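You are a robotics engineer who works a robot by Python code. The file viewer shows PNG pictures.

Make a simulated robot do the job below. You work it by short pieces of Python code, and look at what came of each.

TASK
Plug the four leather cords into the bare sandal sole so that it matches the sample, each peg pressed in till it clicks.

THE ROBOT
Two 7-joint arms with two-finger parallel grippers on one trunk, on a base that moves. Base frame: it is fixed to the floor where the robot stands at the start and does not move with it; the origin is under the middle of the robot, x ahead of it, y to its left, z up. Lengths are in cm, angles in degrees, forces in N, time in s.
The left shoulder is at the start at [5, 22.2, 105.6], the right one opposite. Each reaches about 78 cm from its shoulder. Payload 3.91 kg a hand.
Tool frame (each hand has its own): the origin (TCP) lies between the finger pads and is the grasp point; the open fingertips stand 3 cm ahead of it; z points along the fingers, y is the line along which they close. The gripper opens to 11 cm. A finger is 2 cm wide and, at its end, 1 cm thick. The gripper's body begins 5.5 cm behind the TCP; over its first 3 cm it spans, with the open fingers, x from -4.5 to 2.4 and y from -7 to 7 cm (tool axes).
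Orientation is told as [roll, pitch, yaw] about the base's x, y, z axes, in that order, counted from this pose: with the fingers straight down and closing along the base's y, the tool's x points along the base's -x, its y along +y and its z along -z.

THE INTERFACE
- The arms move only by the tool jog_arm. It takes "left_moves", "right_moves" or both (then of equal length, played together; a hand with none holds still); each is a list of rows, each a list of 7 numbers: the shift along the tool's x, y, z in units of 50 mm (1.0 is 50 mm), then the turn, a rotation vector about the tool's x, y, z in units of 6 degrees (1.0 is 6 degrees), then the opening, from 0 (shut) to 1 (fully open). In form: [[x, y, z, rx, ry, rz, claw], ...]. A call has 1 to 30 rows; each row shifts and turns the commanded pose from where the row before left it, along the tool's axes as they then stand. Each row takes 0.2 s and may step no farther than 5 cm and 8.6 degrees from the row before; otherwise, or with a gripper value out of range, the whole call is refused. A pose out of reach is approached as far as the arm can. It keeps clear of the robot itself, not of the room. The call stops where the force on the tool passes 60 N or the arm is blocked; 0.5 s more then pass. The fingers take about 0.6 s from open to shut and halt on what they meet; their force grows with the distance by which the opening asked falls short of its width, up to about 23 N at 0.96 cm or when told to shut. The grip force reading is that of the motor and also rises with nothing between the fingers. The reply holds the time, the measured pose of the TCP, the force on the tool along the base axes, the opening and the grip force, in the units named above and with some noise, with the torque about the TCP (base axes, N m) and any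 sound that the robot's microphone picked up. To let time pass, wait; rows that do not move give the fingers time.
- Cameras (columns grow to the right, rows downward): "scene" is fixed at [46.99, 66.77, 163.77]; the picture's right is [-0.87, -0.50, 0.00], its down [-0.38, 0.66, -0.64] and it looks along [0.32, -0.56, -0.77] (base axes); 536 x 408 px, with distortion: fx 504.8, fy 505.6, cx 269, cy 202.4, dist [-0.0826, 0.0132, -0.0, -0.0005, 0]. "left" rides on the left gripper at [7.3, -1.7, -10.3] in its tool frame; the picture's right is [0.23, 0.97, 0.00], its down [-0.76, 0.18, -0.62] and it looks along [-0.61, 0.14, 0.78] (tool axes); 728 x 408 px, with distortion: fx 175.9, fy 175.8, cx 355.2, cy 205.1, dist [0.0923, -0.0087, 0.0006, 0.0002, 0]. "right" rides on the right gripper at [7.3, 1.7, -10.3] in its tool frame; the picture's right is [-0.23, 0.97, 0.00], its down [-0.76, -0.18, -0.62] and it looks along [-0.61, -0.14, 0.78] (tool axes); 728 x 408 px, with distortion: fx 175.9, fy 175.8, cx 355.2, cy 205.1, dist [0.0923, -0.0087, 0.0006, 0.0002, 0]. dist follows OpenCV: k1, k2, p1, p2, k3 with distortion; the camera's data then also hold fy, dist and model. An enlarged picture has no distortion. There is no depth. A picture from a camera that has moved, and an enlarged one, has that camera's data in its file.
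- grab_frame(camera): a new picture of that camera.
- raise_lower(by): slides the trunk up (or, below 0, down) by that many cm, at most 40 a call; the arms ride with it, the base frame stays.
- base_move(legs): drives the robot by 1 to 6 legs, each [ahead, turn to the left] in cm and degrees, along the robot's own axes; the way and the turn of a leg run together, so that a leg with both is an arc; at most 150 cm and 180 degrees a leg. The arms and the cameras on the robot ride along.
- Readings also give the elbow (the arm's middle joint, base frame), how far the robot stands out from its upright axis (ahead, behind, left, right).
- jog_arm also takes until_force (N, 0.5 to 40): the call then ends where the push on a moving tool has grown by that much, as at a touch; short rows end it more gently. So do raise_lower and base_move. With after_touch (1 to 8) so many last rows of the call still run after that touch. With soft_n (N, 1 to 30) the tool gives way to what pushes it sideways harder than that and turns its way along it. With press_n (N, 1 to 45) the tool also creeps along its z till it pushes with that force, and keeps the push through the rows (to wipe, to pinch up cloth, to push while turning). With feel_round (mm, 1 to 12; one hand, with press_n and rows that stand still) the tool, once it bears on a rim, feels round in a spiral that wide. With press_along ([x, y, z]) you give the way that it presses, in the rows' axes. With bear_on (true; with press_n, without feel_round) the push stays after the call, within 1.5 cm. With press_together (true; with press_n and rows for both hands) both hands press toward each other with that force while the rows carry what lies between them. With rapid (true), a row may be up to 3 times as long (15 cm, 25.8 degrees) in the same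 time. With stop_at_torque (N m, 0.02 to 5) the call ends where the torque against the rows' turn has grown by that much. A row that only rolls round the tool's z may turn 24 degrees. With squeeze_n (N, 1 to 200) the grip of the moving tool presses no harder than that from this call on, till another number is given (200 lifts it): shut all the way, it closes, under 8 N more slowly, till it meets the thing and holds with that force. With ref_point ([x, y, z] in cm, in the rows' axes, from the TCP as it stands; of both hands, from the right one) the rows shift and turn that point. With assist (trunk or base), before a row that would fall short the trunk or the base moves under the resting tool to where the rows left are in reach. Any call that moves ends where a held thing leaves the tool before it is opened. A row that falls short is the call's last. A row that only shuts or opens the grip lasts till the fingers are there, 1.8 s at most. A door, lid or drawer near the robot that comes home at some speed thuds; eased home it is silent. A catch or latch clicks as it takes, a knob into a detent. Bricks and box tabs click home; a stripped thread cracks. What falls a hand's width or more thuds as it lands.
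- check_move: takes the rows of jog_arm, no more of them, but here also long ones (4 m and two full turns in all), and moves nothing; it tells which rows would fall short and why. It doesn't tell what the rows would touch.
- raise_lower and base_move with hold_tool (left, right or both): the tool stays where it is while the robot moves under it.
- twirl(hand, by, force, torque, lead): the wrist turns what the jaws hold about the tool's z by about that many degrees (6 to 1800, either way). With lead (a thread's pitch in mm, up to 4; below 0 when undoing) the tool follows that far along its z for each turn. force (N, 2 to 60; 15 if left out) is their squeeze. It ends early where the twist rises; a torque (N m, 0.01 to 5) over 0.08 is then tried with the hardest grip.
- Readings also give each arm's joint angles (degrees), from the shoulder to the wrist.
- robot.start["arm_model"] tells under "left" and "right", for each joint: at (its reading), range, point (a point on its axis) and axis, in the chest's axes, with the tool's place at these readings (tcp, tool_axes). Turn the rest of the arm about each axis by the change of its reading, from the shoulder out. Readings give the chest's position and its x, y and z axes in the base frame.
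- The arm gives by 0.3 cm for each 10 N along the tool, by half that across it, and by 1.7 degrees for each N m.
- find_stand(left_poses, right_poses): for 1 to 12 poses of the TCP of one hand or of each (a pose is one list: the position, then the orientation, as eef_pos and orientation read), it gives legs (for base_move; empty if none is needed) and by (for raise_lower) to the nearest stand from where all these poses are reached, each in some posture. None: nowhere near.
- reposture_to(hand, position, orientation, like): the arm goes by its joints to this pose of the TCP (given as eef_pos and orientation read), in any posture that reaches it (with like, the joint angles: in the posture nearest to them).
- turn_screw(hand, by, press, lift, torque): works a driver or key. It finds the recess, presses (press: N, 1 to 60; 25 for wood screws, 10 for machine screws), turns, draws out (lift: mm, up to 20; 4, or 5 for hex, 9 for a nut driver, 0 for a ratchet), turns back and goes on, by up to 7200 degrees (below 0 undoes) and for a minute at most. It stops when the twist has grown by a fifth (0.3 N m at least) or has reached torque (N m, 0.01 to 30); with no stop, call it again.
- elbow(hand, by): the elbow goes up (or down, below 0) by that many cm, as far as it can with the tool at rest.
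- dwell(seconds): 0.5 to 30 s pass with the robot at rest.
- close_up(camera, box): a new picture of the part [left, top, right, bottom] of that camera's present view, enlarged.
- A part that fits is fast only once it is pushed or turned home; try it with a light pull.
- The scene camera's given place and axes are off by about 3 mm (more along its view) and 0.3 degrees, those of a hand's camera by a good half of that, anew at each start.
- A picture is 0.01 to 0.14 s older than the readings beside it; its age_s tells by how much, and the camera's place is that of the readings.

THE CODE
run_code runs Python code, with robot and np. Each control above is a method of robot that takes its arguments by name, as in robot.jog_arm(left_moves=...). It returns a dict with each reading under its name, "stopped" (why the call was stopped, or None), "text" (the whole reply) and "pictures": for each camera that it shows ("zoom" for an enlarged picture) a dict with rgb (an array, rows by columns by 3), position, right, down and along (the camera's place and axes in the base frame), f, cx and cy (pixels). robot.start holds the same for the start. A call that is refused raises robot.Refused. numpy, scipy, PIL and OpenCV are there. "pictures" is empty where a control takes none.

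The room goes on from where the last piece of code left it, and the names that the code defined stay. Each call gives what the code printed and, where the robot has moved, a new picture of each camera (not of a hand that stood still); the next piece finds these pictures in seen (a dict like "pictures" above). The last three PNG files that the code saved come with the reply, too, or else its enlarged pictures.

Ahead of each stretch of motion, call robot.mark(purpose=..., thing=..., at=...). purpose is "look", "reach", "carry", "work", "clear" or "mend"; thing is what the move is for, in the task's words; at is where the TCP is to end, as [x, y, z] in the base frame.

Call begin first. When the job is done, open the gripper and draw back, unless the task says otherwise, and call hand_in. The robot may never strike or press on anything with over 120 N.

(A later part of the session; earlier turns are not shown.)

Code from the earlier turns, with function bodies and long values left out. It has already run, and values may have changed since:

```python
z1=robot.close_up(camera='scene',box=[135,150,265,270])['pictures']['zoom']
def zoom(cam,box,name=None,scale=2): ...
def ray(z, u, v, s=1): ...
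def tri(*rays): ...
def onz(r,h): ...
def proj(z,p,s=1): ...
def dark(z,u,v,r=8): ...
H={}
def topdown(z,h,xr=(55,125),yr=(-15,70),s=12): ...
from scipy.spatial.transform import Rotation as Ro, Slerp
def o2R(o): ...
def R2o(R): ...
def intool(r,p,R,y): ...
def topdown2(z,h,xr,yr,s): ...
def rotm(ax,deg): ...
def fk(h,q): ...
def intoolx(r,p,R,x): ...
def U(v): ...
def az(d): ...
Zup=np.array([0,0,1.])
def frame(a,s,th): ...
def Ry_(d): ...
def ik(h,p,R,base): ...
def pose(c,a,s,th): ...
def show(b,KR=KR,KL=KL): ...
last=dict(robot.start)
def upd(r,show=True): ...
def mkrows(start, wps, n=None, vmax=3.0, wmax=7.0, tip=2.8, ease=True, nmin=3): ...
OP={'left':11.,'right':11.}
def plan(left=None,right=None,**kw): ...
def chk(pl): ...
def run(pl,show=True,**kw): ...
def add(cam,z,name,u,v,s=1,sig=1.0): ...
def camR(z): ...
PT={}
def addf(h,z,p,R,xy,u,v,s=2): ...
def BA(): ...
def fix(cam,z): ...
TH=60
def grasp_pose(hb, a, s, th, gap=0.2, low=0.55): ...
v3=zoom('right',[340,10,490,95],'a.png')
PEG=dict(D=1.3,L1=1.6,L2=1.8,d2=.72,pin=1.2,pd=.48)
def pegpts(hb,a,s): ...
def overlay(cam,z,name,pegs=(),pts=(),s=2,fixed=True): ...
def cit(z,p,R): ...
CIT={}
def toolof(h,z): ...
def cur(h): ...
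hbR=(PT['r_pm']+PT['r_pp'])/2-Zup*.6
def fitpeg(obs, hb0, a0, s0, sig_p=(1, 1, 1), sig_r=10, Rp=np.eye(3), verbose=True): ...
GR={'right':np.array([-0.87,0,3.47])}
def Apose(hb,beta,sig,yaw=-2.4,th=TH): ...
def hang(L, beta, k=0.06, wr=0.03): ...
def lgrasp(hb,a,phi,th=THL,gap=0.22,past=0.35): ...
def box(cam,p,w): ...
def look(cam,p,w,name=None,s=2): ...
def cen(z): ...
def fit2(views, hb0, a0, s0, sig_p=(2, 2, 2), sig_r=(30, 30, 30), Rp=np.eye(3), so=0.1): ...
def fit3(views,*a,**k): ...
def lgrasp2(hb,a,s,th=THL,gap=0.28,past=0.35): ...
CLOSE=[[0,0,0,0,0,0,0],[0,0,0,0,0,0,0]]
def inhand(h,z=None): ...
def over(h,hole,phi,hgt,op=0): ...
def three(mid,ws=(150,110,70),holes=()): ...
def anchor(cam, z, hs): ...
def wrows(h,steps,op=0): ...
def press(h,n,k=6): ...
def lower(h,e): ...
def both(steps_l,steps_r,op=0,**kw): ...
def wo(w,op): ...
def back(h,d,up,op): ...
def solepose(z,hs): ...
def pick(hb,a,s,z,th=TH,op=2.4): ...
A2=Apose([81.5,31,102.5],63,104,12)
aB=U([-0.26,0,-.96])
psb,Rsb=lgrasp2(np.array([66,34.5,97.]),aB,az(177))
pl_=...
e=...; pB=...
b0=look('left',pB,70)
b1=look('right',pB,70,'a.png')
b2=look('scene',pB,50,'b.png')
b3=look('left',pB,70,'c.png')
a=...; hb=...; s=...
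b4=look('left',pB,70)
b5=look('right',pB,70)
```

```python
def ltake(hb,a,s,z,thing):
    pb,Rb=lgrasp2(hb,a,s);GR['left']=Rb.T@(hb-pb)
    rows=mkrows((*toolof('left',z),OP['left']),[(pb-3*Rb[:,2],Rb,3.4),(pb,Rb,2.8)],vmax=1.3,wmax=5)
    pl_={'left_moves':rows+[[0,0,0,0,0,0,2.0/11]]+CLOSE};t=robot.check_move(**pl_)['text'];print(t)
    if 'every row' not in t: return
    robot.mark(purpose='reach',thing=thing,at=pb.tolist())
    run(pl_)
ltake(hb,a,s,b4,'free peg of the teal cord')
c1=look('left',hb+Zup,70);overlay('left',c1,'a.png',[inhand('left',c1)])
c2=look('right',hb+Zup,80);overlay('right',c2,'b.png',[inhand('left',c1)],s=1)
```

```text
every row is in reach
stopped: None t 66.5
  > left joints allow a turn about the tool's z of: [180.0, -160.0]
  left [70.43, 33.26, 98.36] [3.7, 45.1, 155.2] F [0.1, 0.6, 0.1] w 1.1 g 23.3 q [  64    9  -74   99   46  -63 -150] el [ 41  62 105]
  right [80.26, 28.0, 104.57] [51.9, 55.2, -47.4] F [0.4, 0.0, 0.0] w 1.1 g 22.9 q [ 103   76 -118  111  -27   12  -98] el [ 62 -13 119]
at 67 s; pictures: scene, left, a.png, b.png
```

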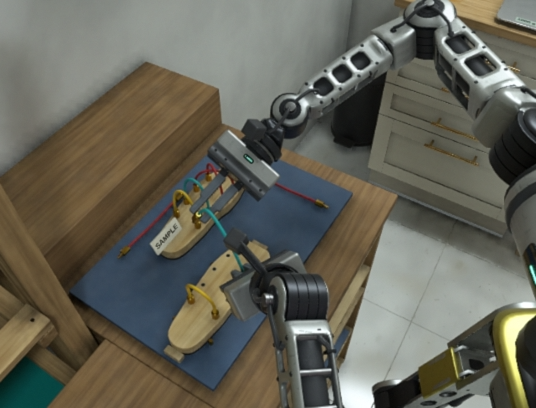

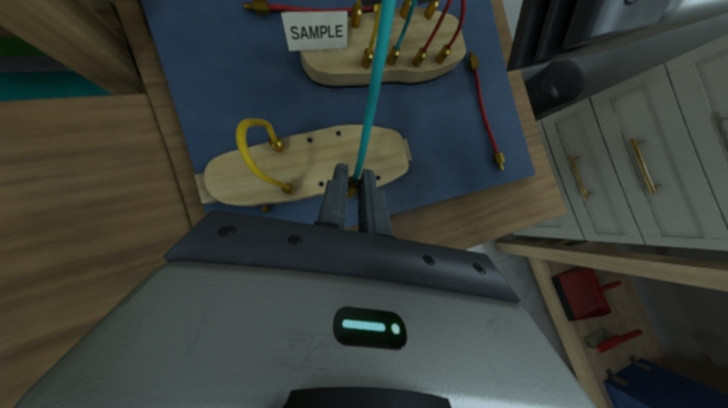

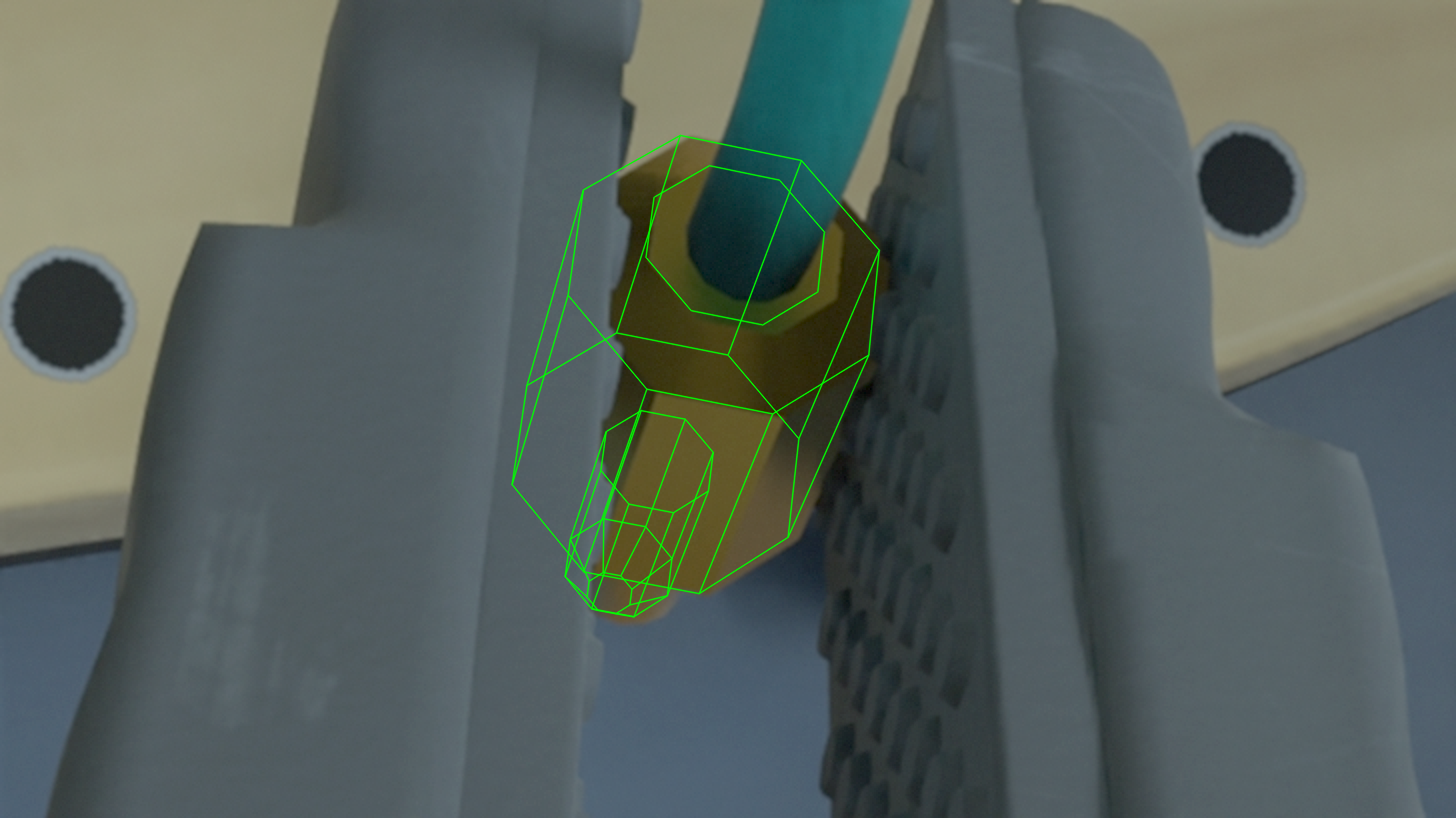

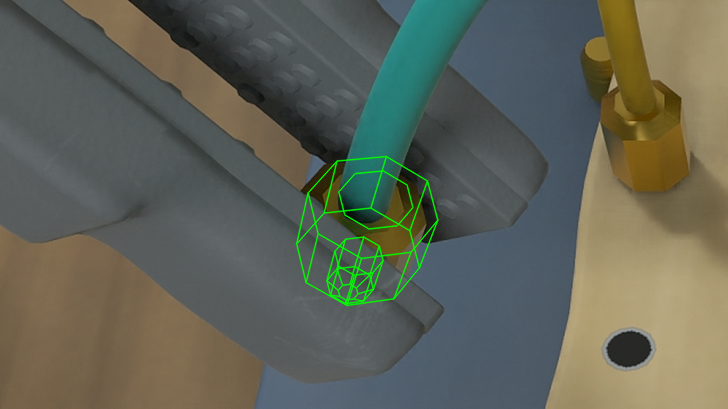

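```python
GR['left']=np.array([-1.4,0.04,2.72])
pl_=plan(right=[over('right','F3',-93,4.5),over('right','F3',-93,1.9)],left=[over('left','N3',180,1.9)],vmax=1.5,wmax=4);chk(pl_)
robot.mark(purpose='carry',thing='teal leather cord',at=over('right','F3',-93,1.9)[0].tolist())
run(pl_)
mid=(H['F3']+H['N3'])/2+Zup*1.0
zr_,zl_,zs_=three(mid,(130,125,70),holes=H)
```

```text
11 rows: every row is in reach
stopped: None t 69.1
  > left joints allow a turn about the tool's z of: [140.0, -70.0]
  > right joints allow a turn about the tool's z of: [300.0, -110.0]
  left [71.76, 34.5, 93.94] [0.0, 65.2, 179.8] F [-0.3, -0.6, 0.3] w 1.1 g 23.0 q [  45    5  -78   99   -9  -65 -118] el [37 57 97]
  right [79.12, 31.83, 94.27] [0.2, 60.0, -92.5] F [-0.2, -0.4, 0.1] w 1.1 g 23.5 q [  89   62 -117   98  -17   19  -88] el [ 66  -7 117]
at 69 s; pictures: scene, right, left, a.png, b.png, c.png
```

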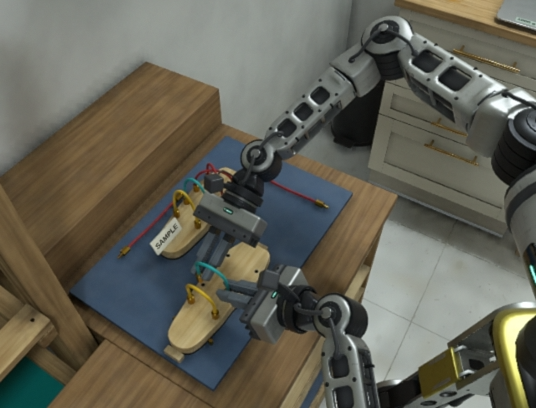

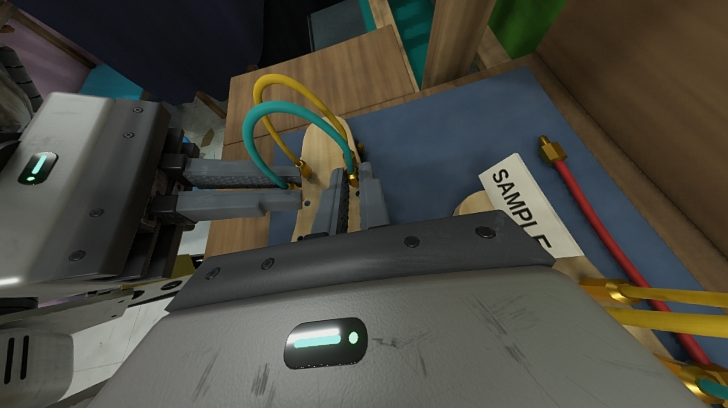

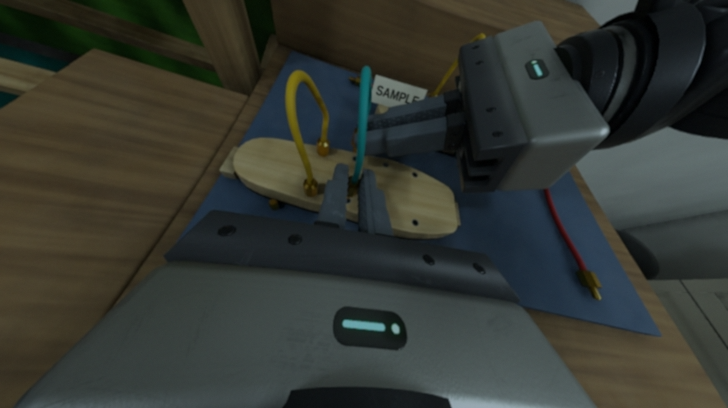

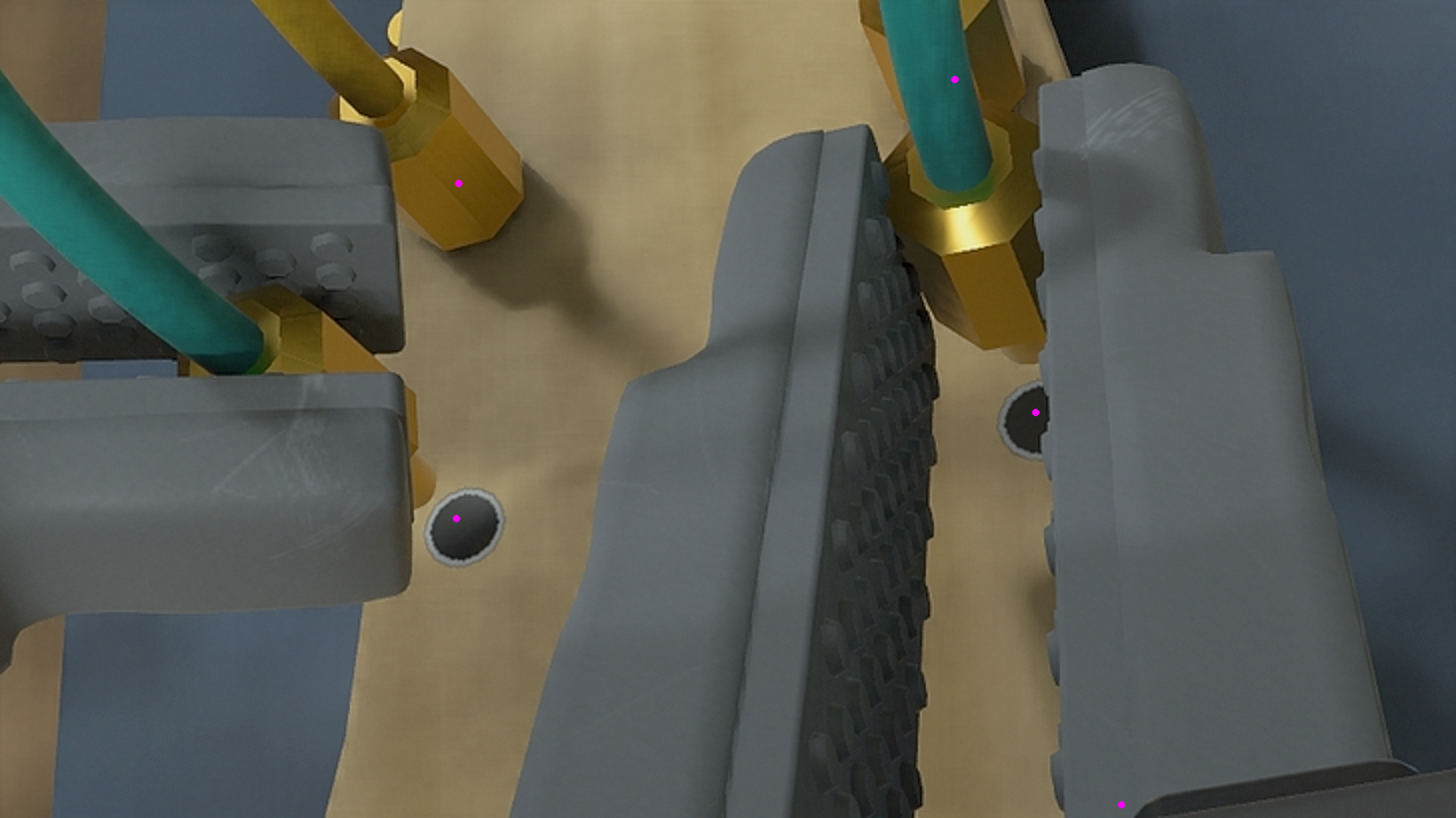

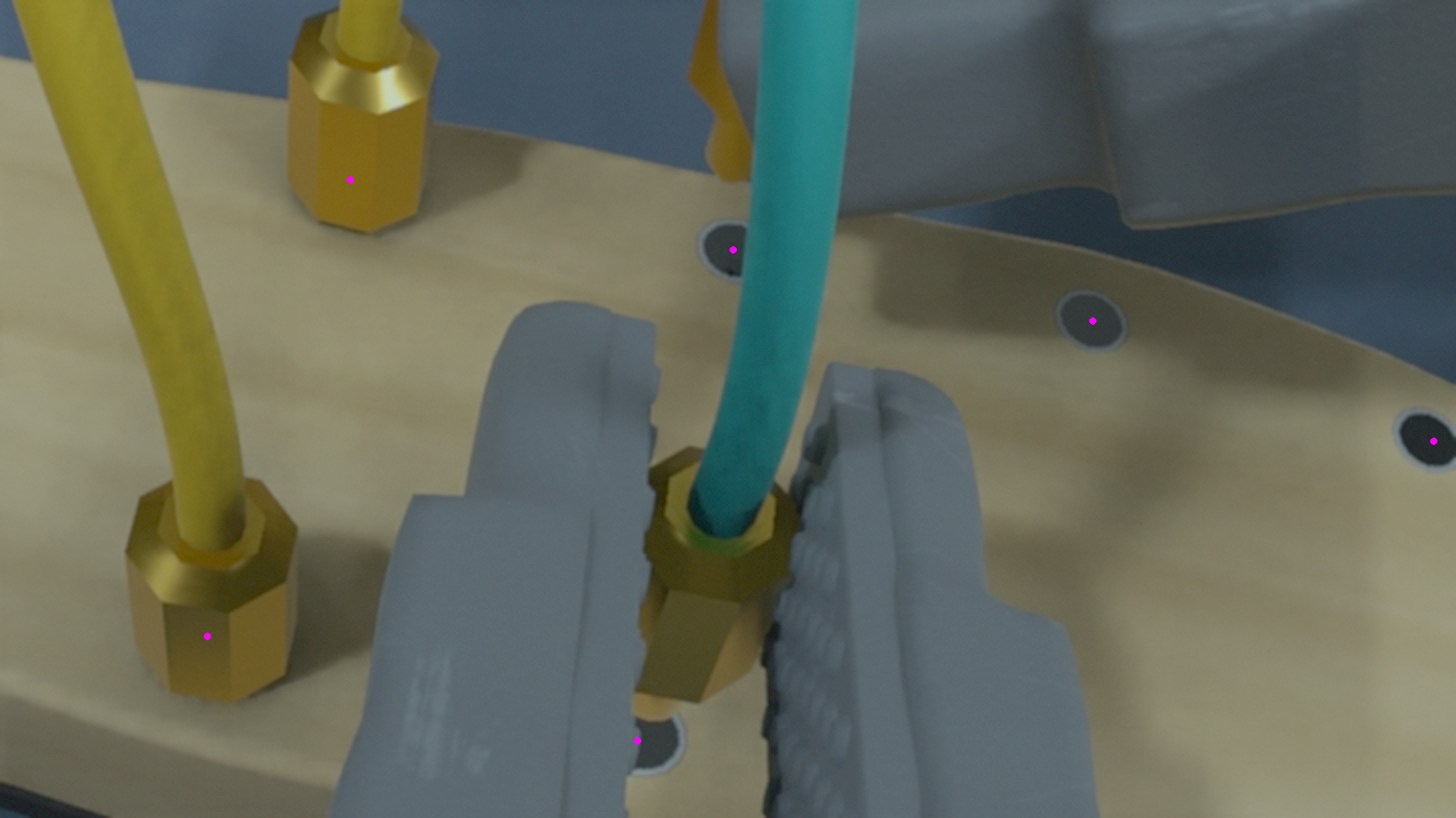

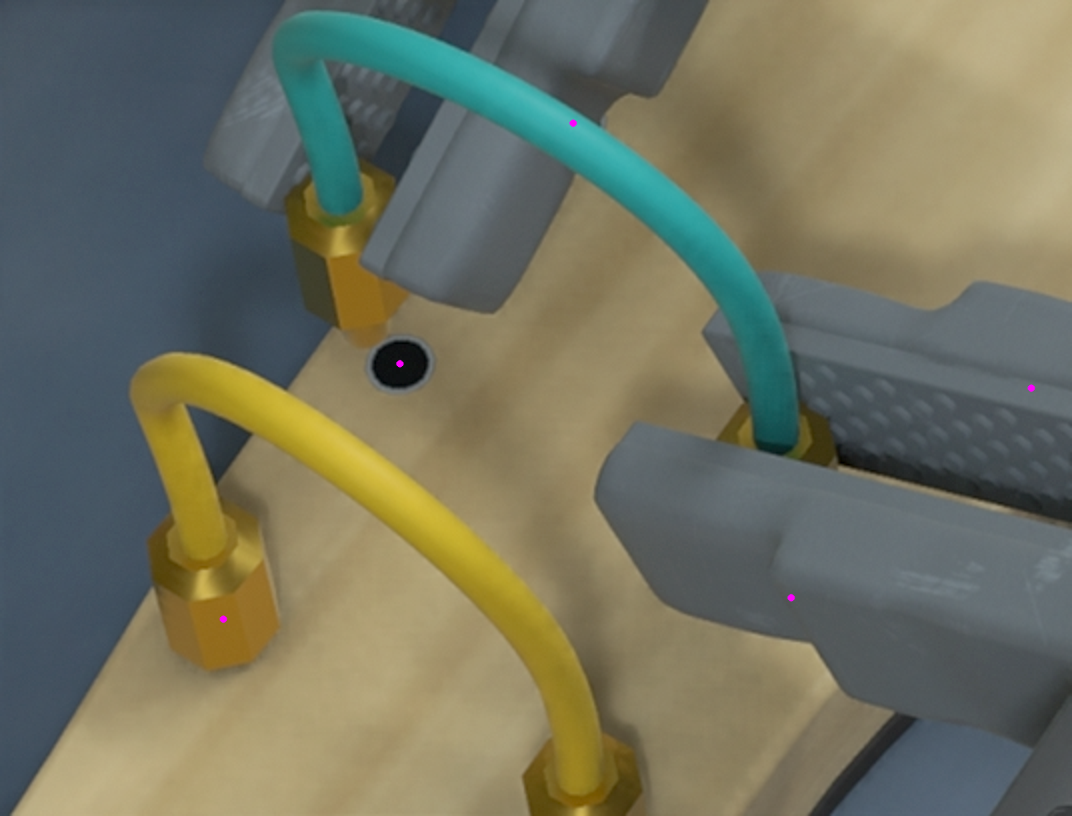

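```python
ar=anchor('right',zr_,{'F3':(1037,420),'N3':(465,527)});al=anchor('left',zl_,{'F3':(735,250),'N3':(645,739),'F2':(1091,321)});as_=anchor('scene',zs_,{'F3':(400,364)})
gA=inhand('right',zr_);gB=inhand('left',zl_)
fA=fit2([(ar,{(4,0):(941,257),(4,7):(1008,243),(3,0):(983,351)}),
 (as_,{(4,4):(291,240),(4,3):(326,257),(4,5):(284,197),(3,4):(307,310),(3,3):(341,331),(3,2):(386,323)}),(al,{(3,3):(688,77),'tip':(731,171)})],*gA,so=.03,sig_r=(3,3,3))
fB=fit2([(al,{(4,0):(669,589),(4,7):(739,602),(3,0):(636,690),(3,7):(701,702),(3,6):(750,671),(4,3):(689,447)}),
 (ar,{(4,3):(323,313),(4,2):(278,283),'tip':(422,492)}),(as_,{'top':(774,431)})],*gB,so=.03,sig_r=(3,3,3))
eA=fA[0]+fA[1]*PEG['pin']-H['F3'];eB=fB[0]+fB[1]*PEG['pin']-H['N3'];print(eA,eB)
overlay('right',ar,'a.png',[fA,fB],fixed=False)
```

```text
right shift [0.   0.01 0.16] [ 1.  1. -1. -1.]
left shift [-0.08  0.05  0.1 ] [ 1.  1. -3. -1.  2.  0.]
scene shift [ 0.01 -0.    0.  ] [-0. -0.]
fit rms px 1.0 max 2.8 offs [-0.02  0.   -0.01  0.   -0.01  0.01] | hb [79.23 34.45 91.8 ] a [ 0. -0. -1.] s az -92
fit rms px 1.3 max 3.5 offs [-0.01 -0.01  0.    0.   -0.01  0.  ] | hb [73.61 34.54 91.68] a [ 0.02 -0.01 -1.  ] s az 180
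[0.15 0.27 0.85] [-0.04  0.05  0.72]
at 69 s; pictures: a.png
```

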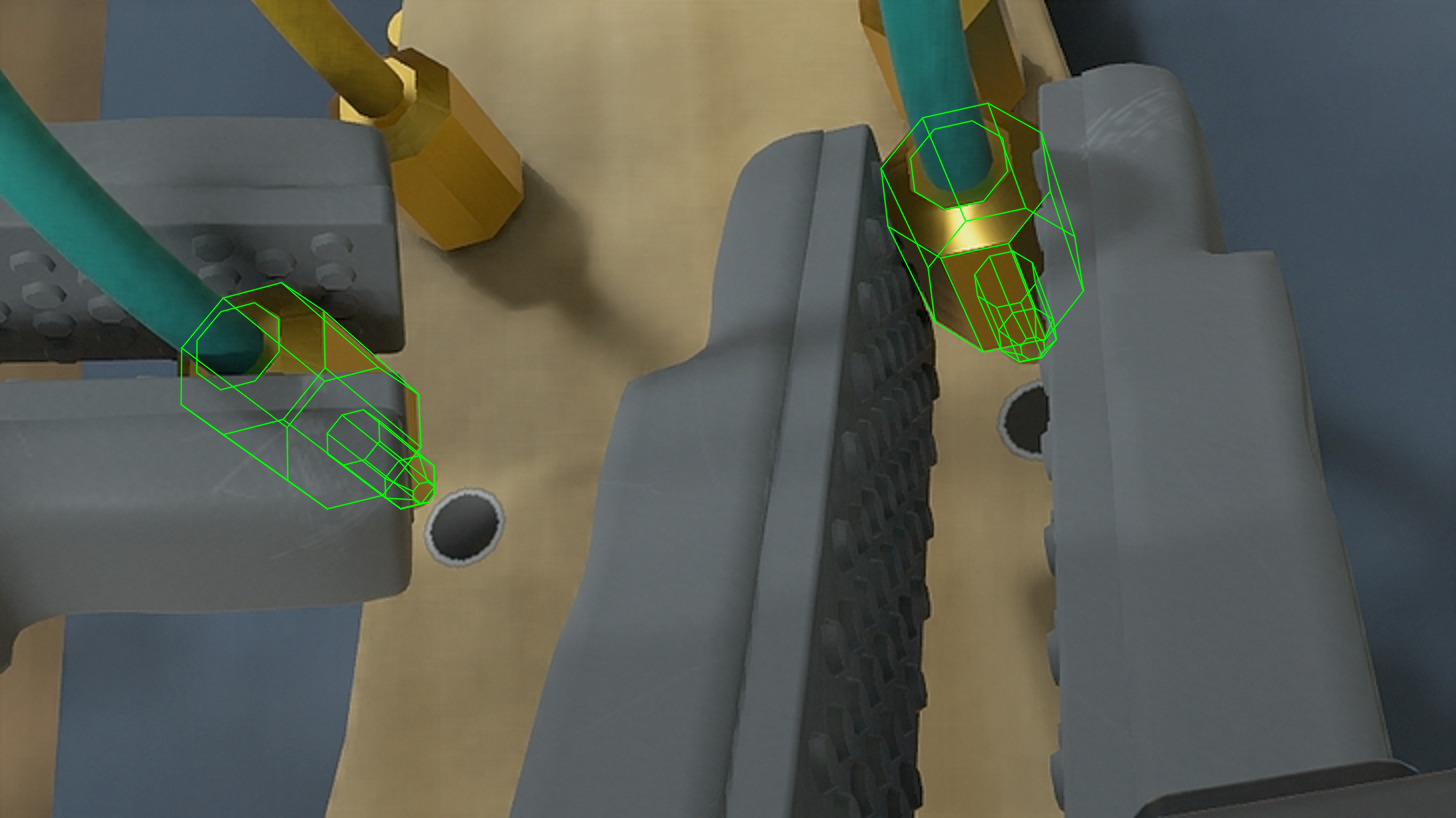

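```python
def plug(eA,eB,thing):
    z0={h:(cur(h)[0][2]+last[h+'_eef_pos'][2])/2 for h in('left','right')}
    robot.mark(purpose='work',thing=thing,at=(cur('right')[0]-eA-Zup*1.22).tolist())
    st=lambda e:[[-e[0],-e[1],-.2]]+[[0,0,-(e[2]+0.85-.2)/7]]*7
    r=both(st(eB),st(eA),until_force=6)
    dep={h:z0[h]-(cur(h)[0][2]+last[h+'_eef_pos'][2])/2-e[2] for h,e in(('right',eA),('left',eB))};print('pin depth',dep)
    if r['stopped'] or min(dep.values())<0.4: return False
    ok=True
    for h,e in(('right',eA),('left',eB)):
        r=press(h,20,8);print(h,'depth',z0[h]-(cur(h)[0][2]+last[h+'_eef_pos'][2])/2-e[2])
        if 'snap' not in r['text']: return False
    return True
print(plug(eA,eB,'pegs of the teal cord'))
z_=look('scene',mid,70);overlay('scene',z_,'c.png',[(H['F3'],-Zup,az(-93)),(H['N3'],-Zup,az(180))],s=2)
```

```text
stopped: None t 71.2
  > left joints allow a turn about the tool's z of: [140.0, -70.0]
  > right joints allow a turn about the tool's z of: [310.0, -110.0]
  left [71.68, 34.36, 92.71] [-0.1, 65.6, 179.6] F [0.7, 0.8, 2.8] w 1.1 g 23.0 q [  44    5  -78   97  -11  -63 -116] el [37 57 97]
  right [78.93, 31.62, 92.69] [0.7, 60.5, -92.2] F [0.5, -1.8, 5.3] w 1.1 g 22.9 q [  84   62 -114   97  -16   19  -91] el [ 66  -7 116]
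pin depth {'right': np.float64(0.7171363663124026), 'left': np.float64(0.5726324478588936)}
stopped: None t 73.0
  > right joints allow a turn about the tool's z of: [310.0, -110.0]
  > heard: snap
  left [71.67, 34.36, 92.7] [-0.3, 65.7, 179.6] F [2.9, 0.4, 2.7] w 1.1 g 23.2 q [  44    5  -78   97  -12  -63 -116] el [37 57 97]
  right [78.91, 31.58, 92.07] [0.5, 61.3, -92.2] F [-1.5, -4.5, 19.2] w 1.1 g 23.4 q [  81   62 -111   95  -15   19  -94] el [ 66  -7 115]
right depth 1.317880620312323
stopped: None t 75.0
  > left joints allow a turn about the tool's z of: [140.0, -70.0]
  > heard: snap
  left [71.69, 34.4, 91.86] [0.3, 66.9, -179.8] F [1.3, 2.5, 20.1] w 1.11 g 21.7 q [  43    5  -79   96  -14  -61 -114] el [36 57 96]
  right [78.9, 31.58, 92.07] [0.9, 61.2, -92.0] F [0.1, -3.7, 16.5] w 1.1 g 23.0 q [  81   62 -111   95  -15   19  -94] el [ 66  -7 115]
left depth 1.2850515341033883
True
at 75 s; pictures: scene, right, left, c.png
```

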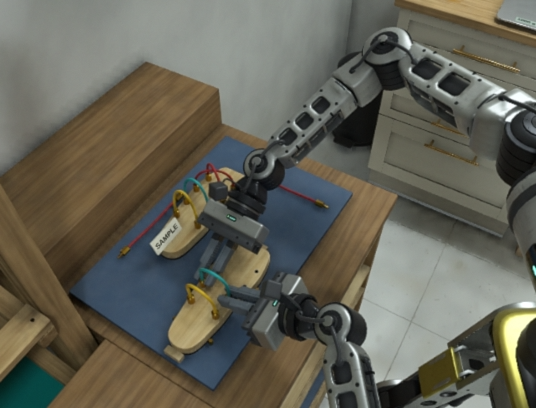

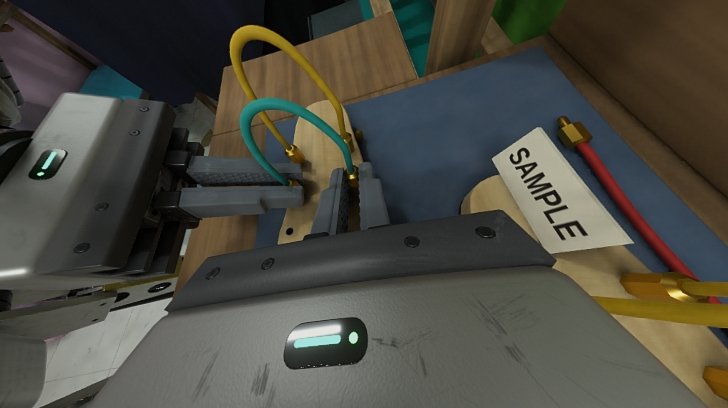

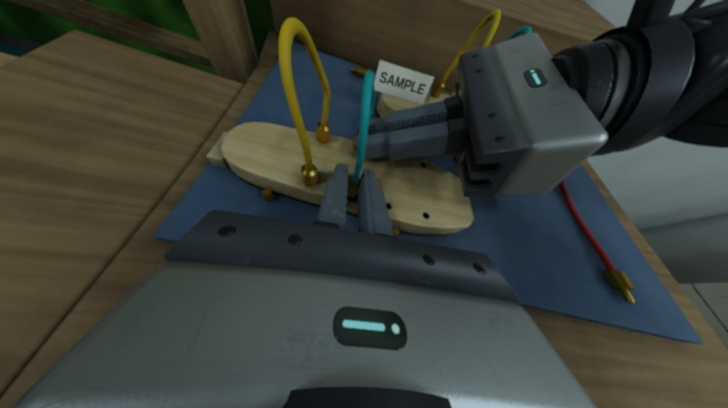

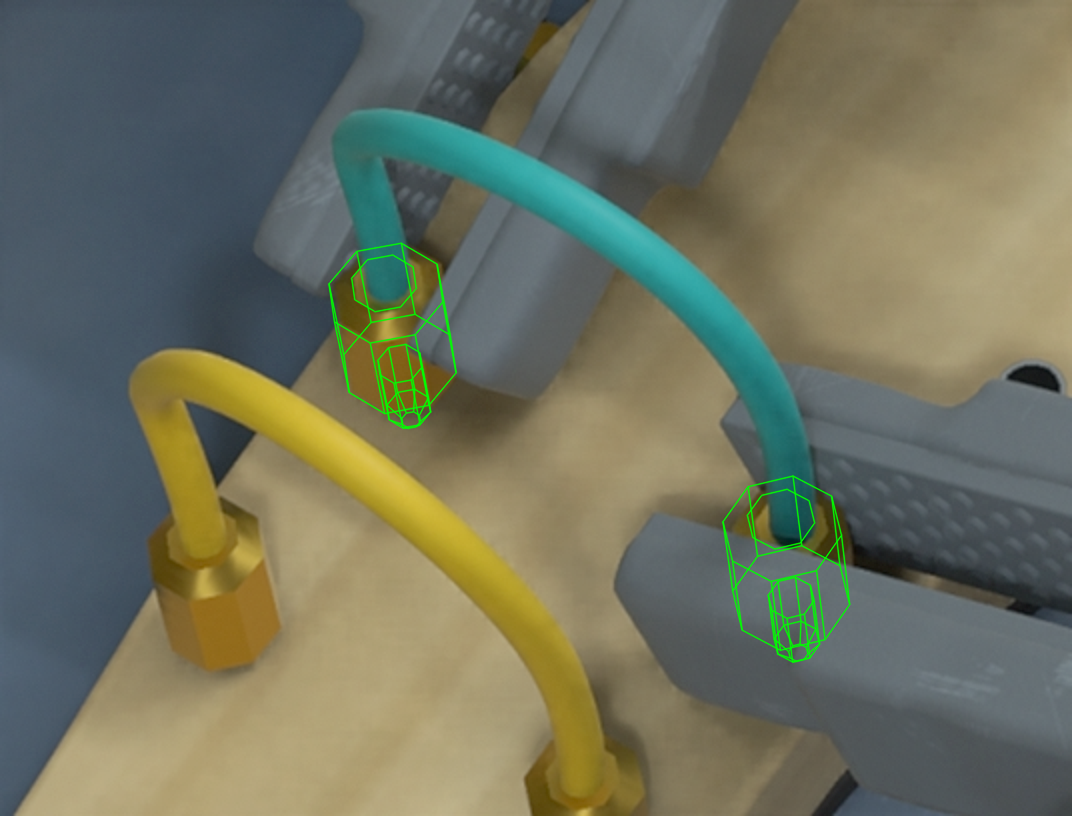

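```python
def tug(thing):
    robot.mark(purpose='work',thing=thing+' (light pull)',at=last['right_eef_pos'])
    dl=last['left_ft_force'][2]/15+.2;dr=last['right_ft_force'][2]/15.3+.2
    return both([[0,0,dl/4]]*4+[[0,0,0]]*3,[[0,0,dr/4]]*4+[[0,0,0]]*3)
tug('pegs of the teal cord')
z_=look('scene',mid,70);overlay('scene',z_,'c.png',[(H['F3'],-Zup,az(-93)),(H['N3'],-Zup,az(180)),(H['F4'],-Zup,az(-93))],s=2)
```

```text
stopped: None t 76.8
  > left joints allow a turn about the tool's z of: [140.0, -70.0]
  > right joints allow a turn about the tool's z of: [310.0, -110.0]
  left [71.79, 34.4, 92.22] [0.4, 65.0, -179.8] F [0.1, 0.9, -0.4] w 1.1 g 22.8 q [  44    5  -78   97  -11  -63 -116] el [37 57 97]
  right [78.8, 31.67, 92.25] [0.0, 60.1, -92.8] F [0.4, -0.1, 0.6] w 1.1 g 23.0 q [  84   62 -114   96  -17   18  -90] el [ 66  -7 116]
at 77 s; pictures: scene, left, c.png
```

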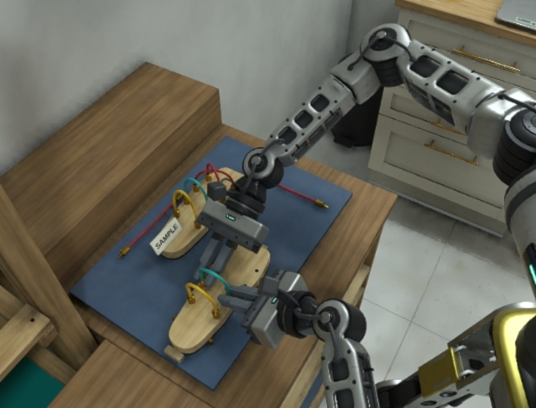

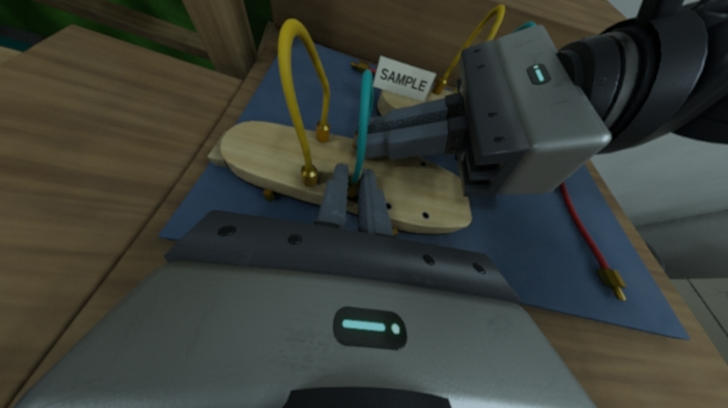

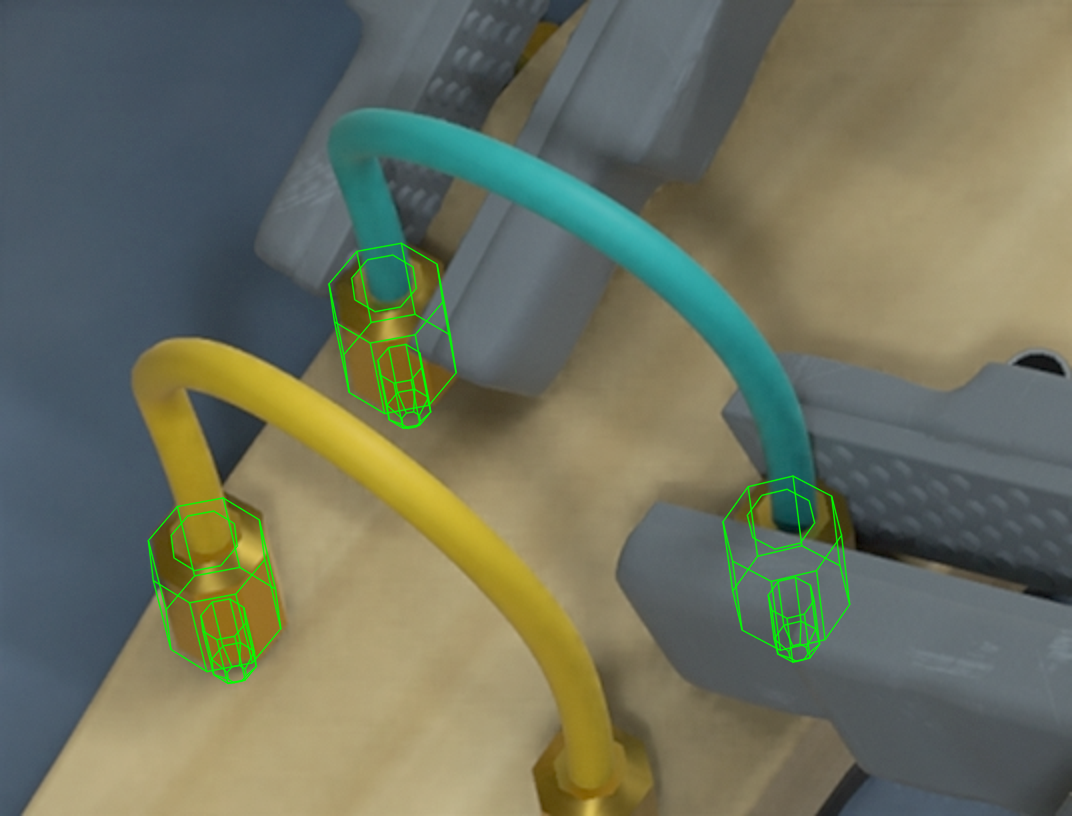

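```python
both([[0,0,-.15]]+[[0,0,0]]*2,[[0,0,.25]]+[[0,0,0]]*2)
z_=look('scene',mid,70);overlay('scene',z_,'c.png',[(H['F3'],-Zup,az(-93)),(H['N3'],-Zup,az(180)),(H['F4'],-Zup,az(-93))],s=2)
zf=fix('right',v3);print(onz(ray(zf,1255,230,2),86.95),onz(ray(zf,1085,818,2),86.95))
```

```text
stopped: None t 77.8
  > left joints allow a turn about the tool's z of: [140.0, -70.0]
  > right joints allow a turn about the tool's z of: [310.0, -110.0]
  left [71.83, 34.39, 92.19] [0.5, 65.2, -179.7] F [-0.7, 0.7, -0.5] w 1.1 g 23.5 q [  44    5  -79   97  -11  -63 -116] el [37 57 97]
  right [78.89, 31.68, 92.5] [0.5, 60.0, -92.3] F [0.8, -0.3, -2.7] w 1.1 g 23.1 q [  84   62 -114   97  -17   18  -90] el [ 66  -7 116]
[86.69  8.67 86.95] [90.37  8.59 86.95]
at 78 s; pictures: scene, c.png
```

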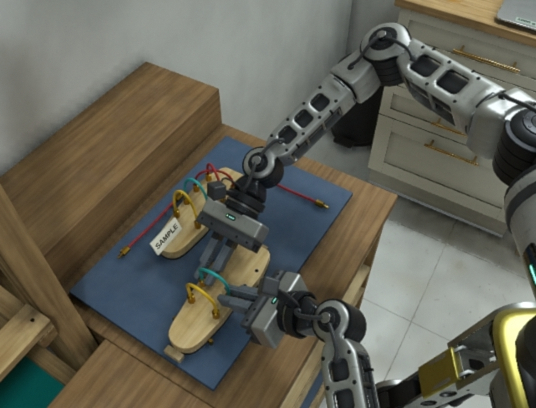

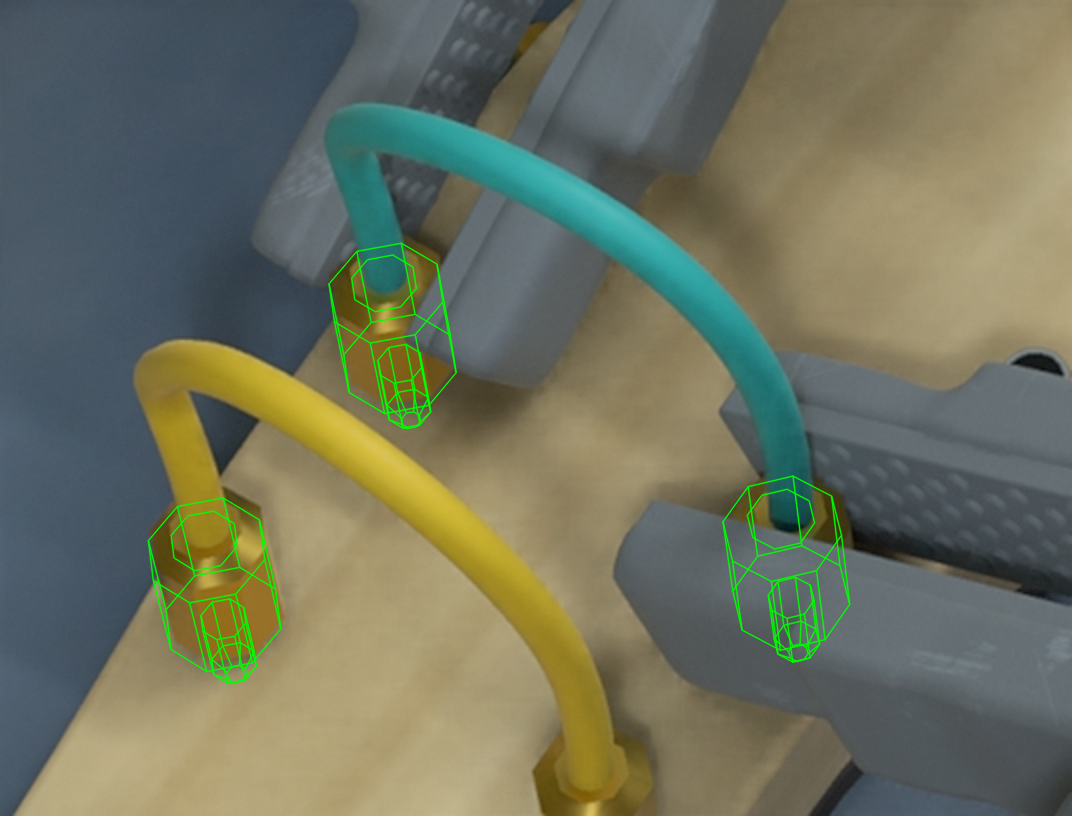

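```python
from scipy.spatial import cKDTree
def bx(x,y,z,st=.4):
    g=np.stack(np.meshgrid(*[np.linspace(a,b,max(2,int((b-a)/st)+1)) for a,b in(x,y,z)],indexing='ij'),-1)
    m=np.ones(g.shape[:3],bool);m[1:-1,1:-1,1:-1]=False;return g[m]
def handpts(h,op):
    w=max(op,1.1)/2;sg=1 if h=='right' else -1;P={}
    f=np.vstack([bx((-1,1),(w,w+1),(1,3)),bx((-1.1,1.1),(w,w+1.4),(-5.5,1))]);P['finger']=np.vstack([f,f*[1,-1,1]])
    P['body']=np.vstack([bx((-2.4,2.4),(-5.4,5.4),(-11.5,-5.5)),bx((-4.7,-2.4),(-2.2,2.2),(-12,-6.3))])
    P['wrist']=bx((-3.5,3.5),(-3.5,3.5),(-23,-11.5),.8)
    o,M=CIT[h];P['cam']=np.vstack([o+bx((-1.3,1.3),(-1.3,1.3),(-2.7,0.1))@M.T,np.linspace([3.5,sg*.8,-14],o-1.5*M[:,2],12)])
    return P
def arch(a,b,hgt):
    t=np.linspace(0,np.pi,40)[:,None];c=(a+b)/2+(a-b)/2*np.cos(t)+Zup*(1.7+hgt*np.sin(t))
    return np.vstack([c+d for d in np.vstack([np.eye(3),-np.eye(3)])*.25]+[p+bx((-.6,.6),(-.6,.6),(0,1.7)) for p in(a,b)])
zf=fix('scene',z1);SH={k:onz(ray(zf,*uv),91.43)-Zup*1.7 for k,uv in {'N1':(383,121),'N2':(346,161),'N3':(299,198),'N4':(260,241),'F1':(297,82),'F2':(255,117),'F4':(186,203)}.items()};SH['F3']=(SH['F2']+SH['F4'])/2
print({k:v[:2] for k,v in SH.items()})
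lab=np.array([PT['lab3']+u*(PT['lab1']-PT['lab3'])+v*(PT['lab2']-PT['lab1']) for u in np.linspace(0,1,8) for v in np.linspace(0,1,18)])
OB={'sample':np.vstack([arch(SH['N4'],SH['F4'],7.3),arch(SH['N3'],SH['F3'],6.3),arch(SH['N1'],SH['F2'],5),arch(SH['N2'],SH['F1'],5.7),bx((85,93.7),(8.6,32.3),(87,89.75))]),'label':lab,
    'riser':np.array([102,-6,0])+bx((0,10),(0,55),(86,95.7),.6)@rotm(Zup,-.7).T,'sole':bx((71.3,80.3),(22.5,46),(87,89.75))}
def clear(pl,ob=None):
    ob=ob or OB;tr={k:cKDTree(v) for k,v in ob.items()};clouds={}
    for key,rows in pl.items():
        h=key[:-6];p,R=cur(h);best={};clouds[h]=[]
        for i,r in enumerate(rows):
            p=p+R@np.array(r[:3])*5;R=R@Ro.from_rotvec(np.radians(np.array(r[3:6])*6)).as_matrix()
            HP={n:p+q@R.T for n,q in handpts(h,r[6]*11).items()};clouds[h].append(np.vstack(list(HP.values())))
            for n,q in HP.items():
                for k,t in tr.items():
                    d=t.query(q,distance_upper_bound=6)[0].min()
                    if d<best.get(k,(6,))[0]: best[k]=(round(float(d),1),n,i)
        print(h,best)
    if len(clouds)==2: print('hands',min(cKDTree(a).query(b,distance_upper_bound=10)[0].min() for a,b in zip(*clouds.values())))
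def letgo(thing,dl=-.3,dr=-.4):
    robot.mark(purpose='clear',thing=thing,at=last['right_eef_pos'])
    run({'left_moves':wrows('left',[[0,0,dl]])+wrows('left',[[0,0,0]],2.1),'right_moves':wrows('right',[[0,0,dr]])+wrows('right',[[0,0,0]],2.1)})
letgo('teal leather cord',-.2,-.35)
aR=az(-3);pg,Rg=grasp_pose(hbR,aR,Zup,TH,gap=0.15,low=0.55)
aB=U([-0.35,0,-.93]);psb,Rsb=lgrasp2(np.array([66,30,97.]),aB,az(172))
pl_=plan(right=[back('right',3,.5,2.4),wo(Apose([79,18,97],52,58),2.6),wo(Apose([82,7.5,94],12,14),2.6),(pg-Rg[:,2]*3,Rg,2.6)],left=[back('left',3,.5,2.3),(psb,Rsb,4)],vmax=2.5,wmax=6);chk(pl_);clear(pl_)
```

```text
{'N1': array([85.85, 13.62]), 'N2': array([86.02, 17.22]), 'N3': array([86.79, 20.77]), 'N4': array([86.92, 24.32]), 'F1': array([91.89, 13.51]), 'F2': array([92.42, 17.01]), 'F4': array([92.01, 24.16]), 'F3': array([92.21, 20.59])}
stopped: None t 78.8
  > left joints allow a turn about the tool's z of: [140.0, -70.0]
  > right joints allow a turn about the tool's z of: [310.0, -110.0]
  left [71.82, 34.38, 91.99] [0.4, 65.2, -179.9] F [-0.4, -0.3, 1.7] w 2.13 g 0.1 q [  44    5  -79   96  -12  -62 -116] el [37 57 97]
  right [78.88, 31.72, 92.21] [-0.1, 60.5, -92.9] F [0.1, -0.8, -0.7] w 2.11 g 0.0 q [  83   62 -113   96  -16   19  -91] el [ 66  -7 116]
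25 rows: every row is in reach
left {'sole': (0.3, 'finger', 0)}
right {'sample': (0.9, 'finger', 24), 'sole': (1.0, 'finger', 0)}
hands 2.151295017742161
at 79 s; pictures: scene, right, left
```

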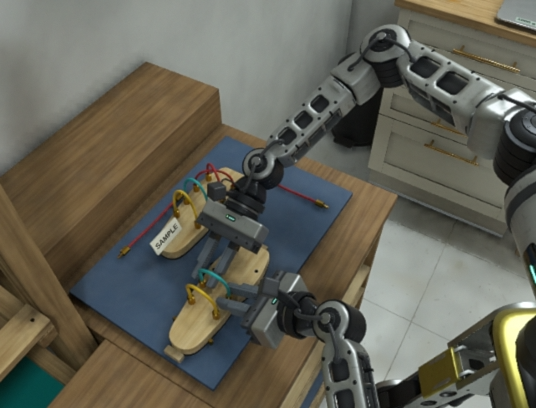

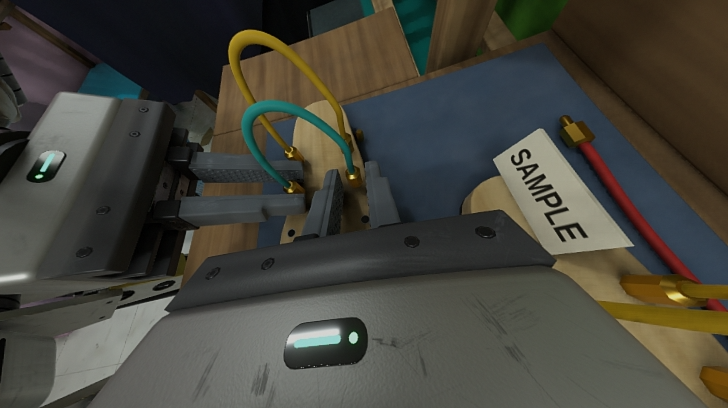

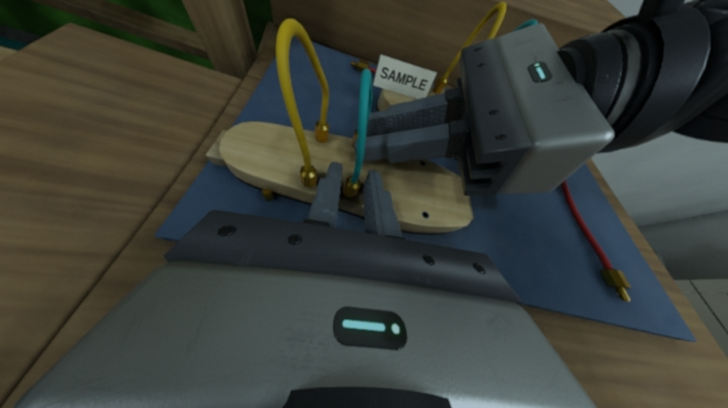

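```python
r2r=look('right',PT['R2t0']-[0,1.5,0],90);r2s=look('scene',PT['R2t0']-[0,1.5,0],40);r2r_w=look('right',[97,32,90],330)
robot.mark(purpose='reach',thing='first red leather cord',at=pg.tolist())
run(pl_)
v1=look('right',hbR-aR,110);overlay('right',v1,'a.png',[(hbR,aR,Zup)])
z_=look('scene',[76,31,90],80);overlay('scene',z_,'c.png',[(H['F3'],-Zup,az(-93)),(H['N3'],-Zup,az(180))],pts=[H[k] for k in H])
```

```text
stopped: None t 84.3
  > left joints allow a turn about the tool's z of: [120.0, -80.0]
  > right joints allow a turn about the tool's z of: [270.0, -70.0]
  left [65.22, 30.29, 99.71] [4.1, 44.8, 175.1] F [-0.4, 0.2, 0.4] w 3.78 g 0.1 q [  53   -1  -70  111   22  -90 -128] el [ 41  56 101]
  right [82.62, 6.02, 92.67] [-0.5, -29.8, -2.9] F [0.7, -0.5, 0.1] w 2.73 g 0.1 q [  95   86 -113  116 -128   63 -105] el [ 58 -16 118]
at 84 s; pictures: scene, right, left, a.png, c.png
```

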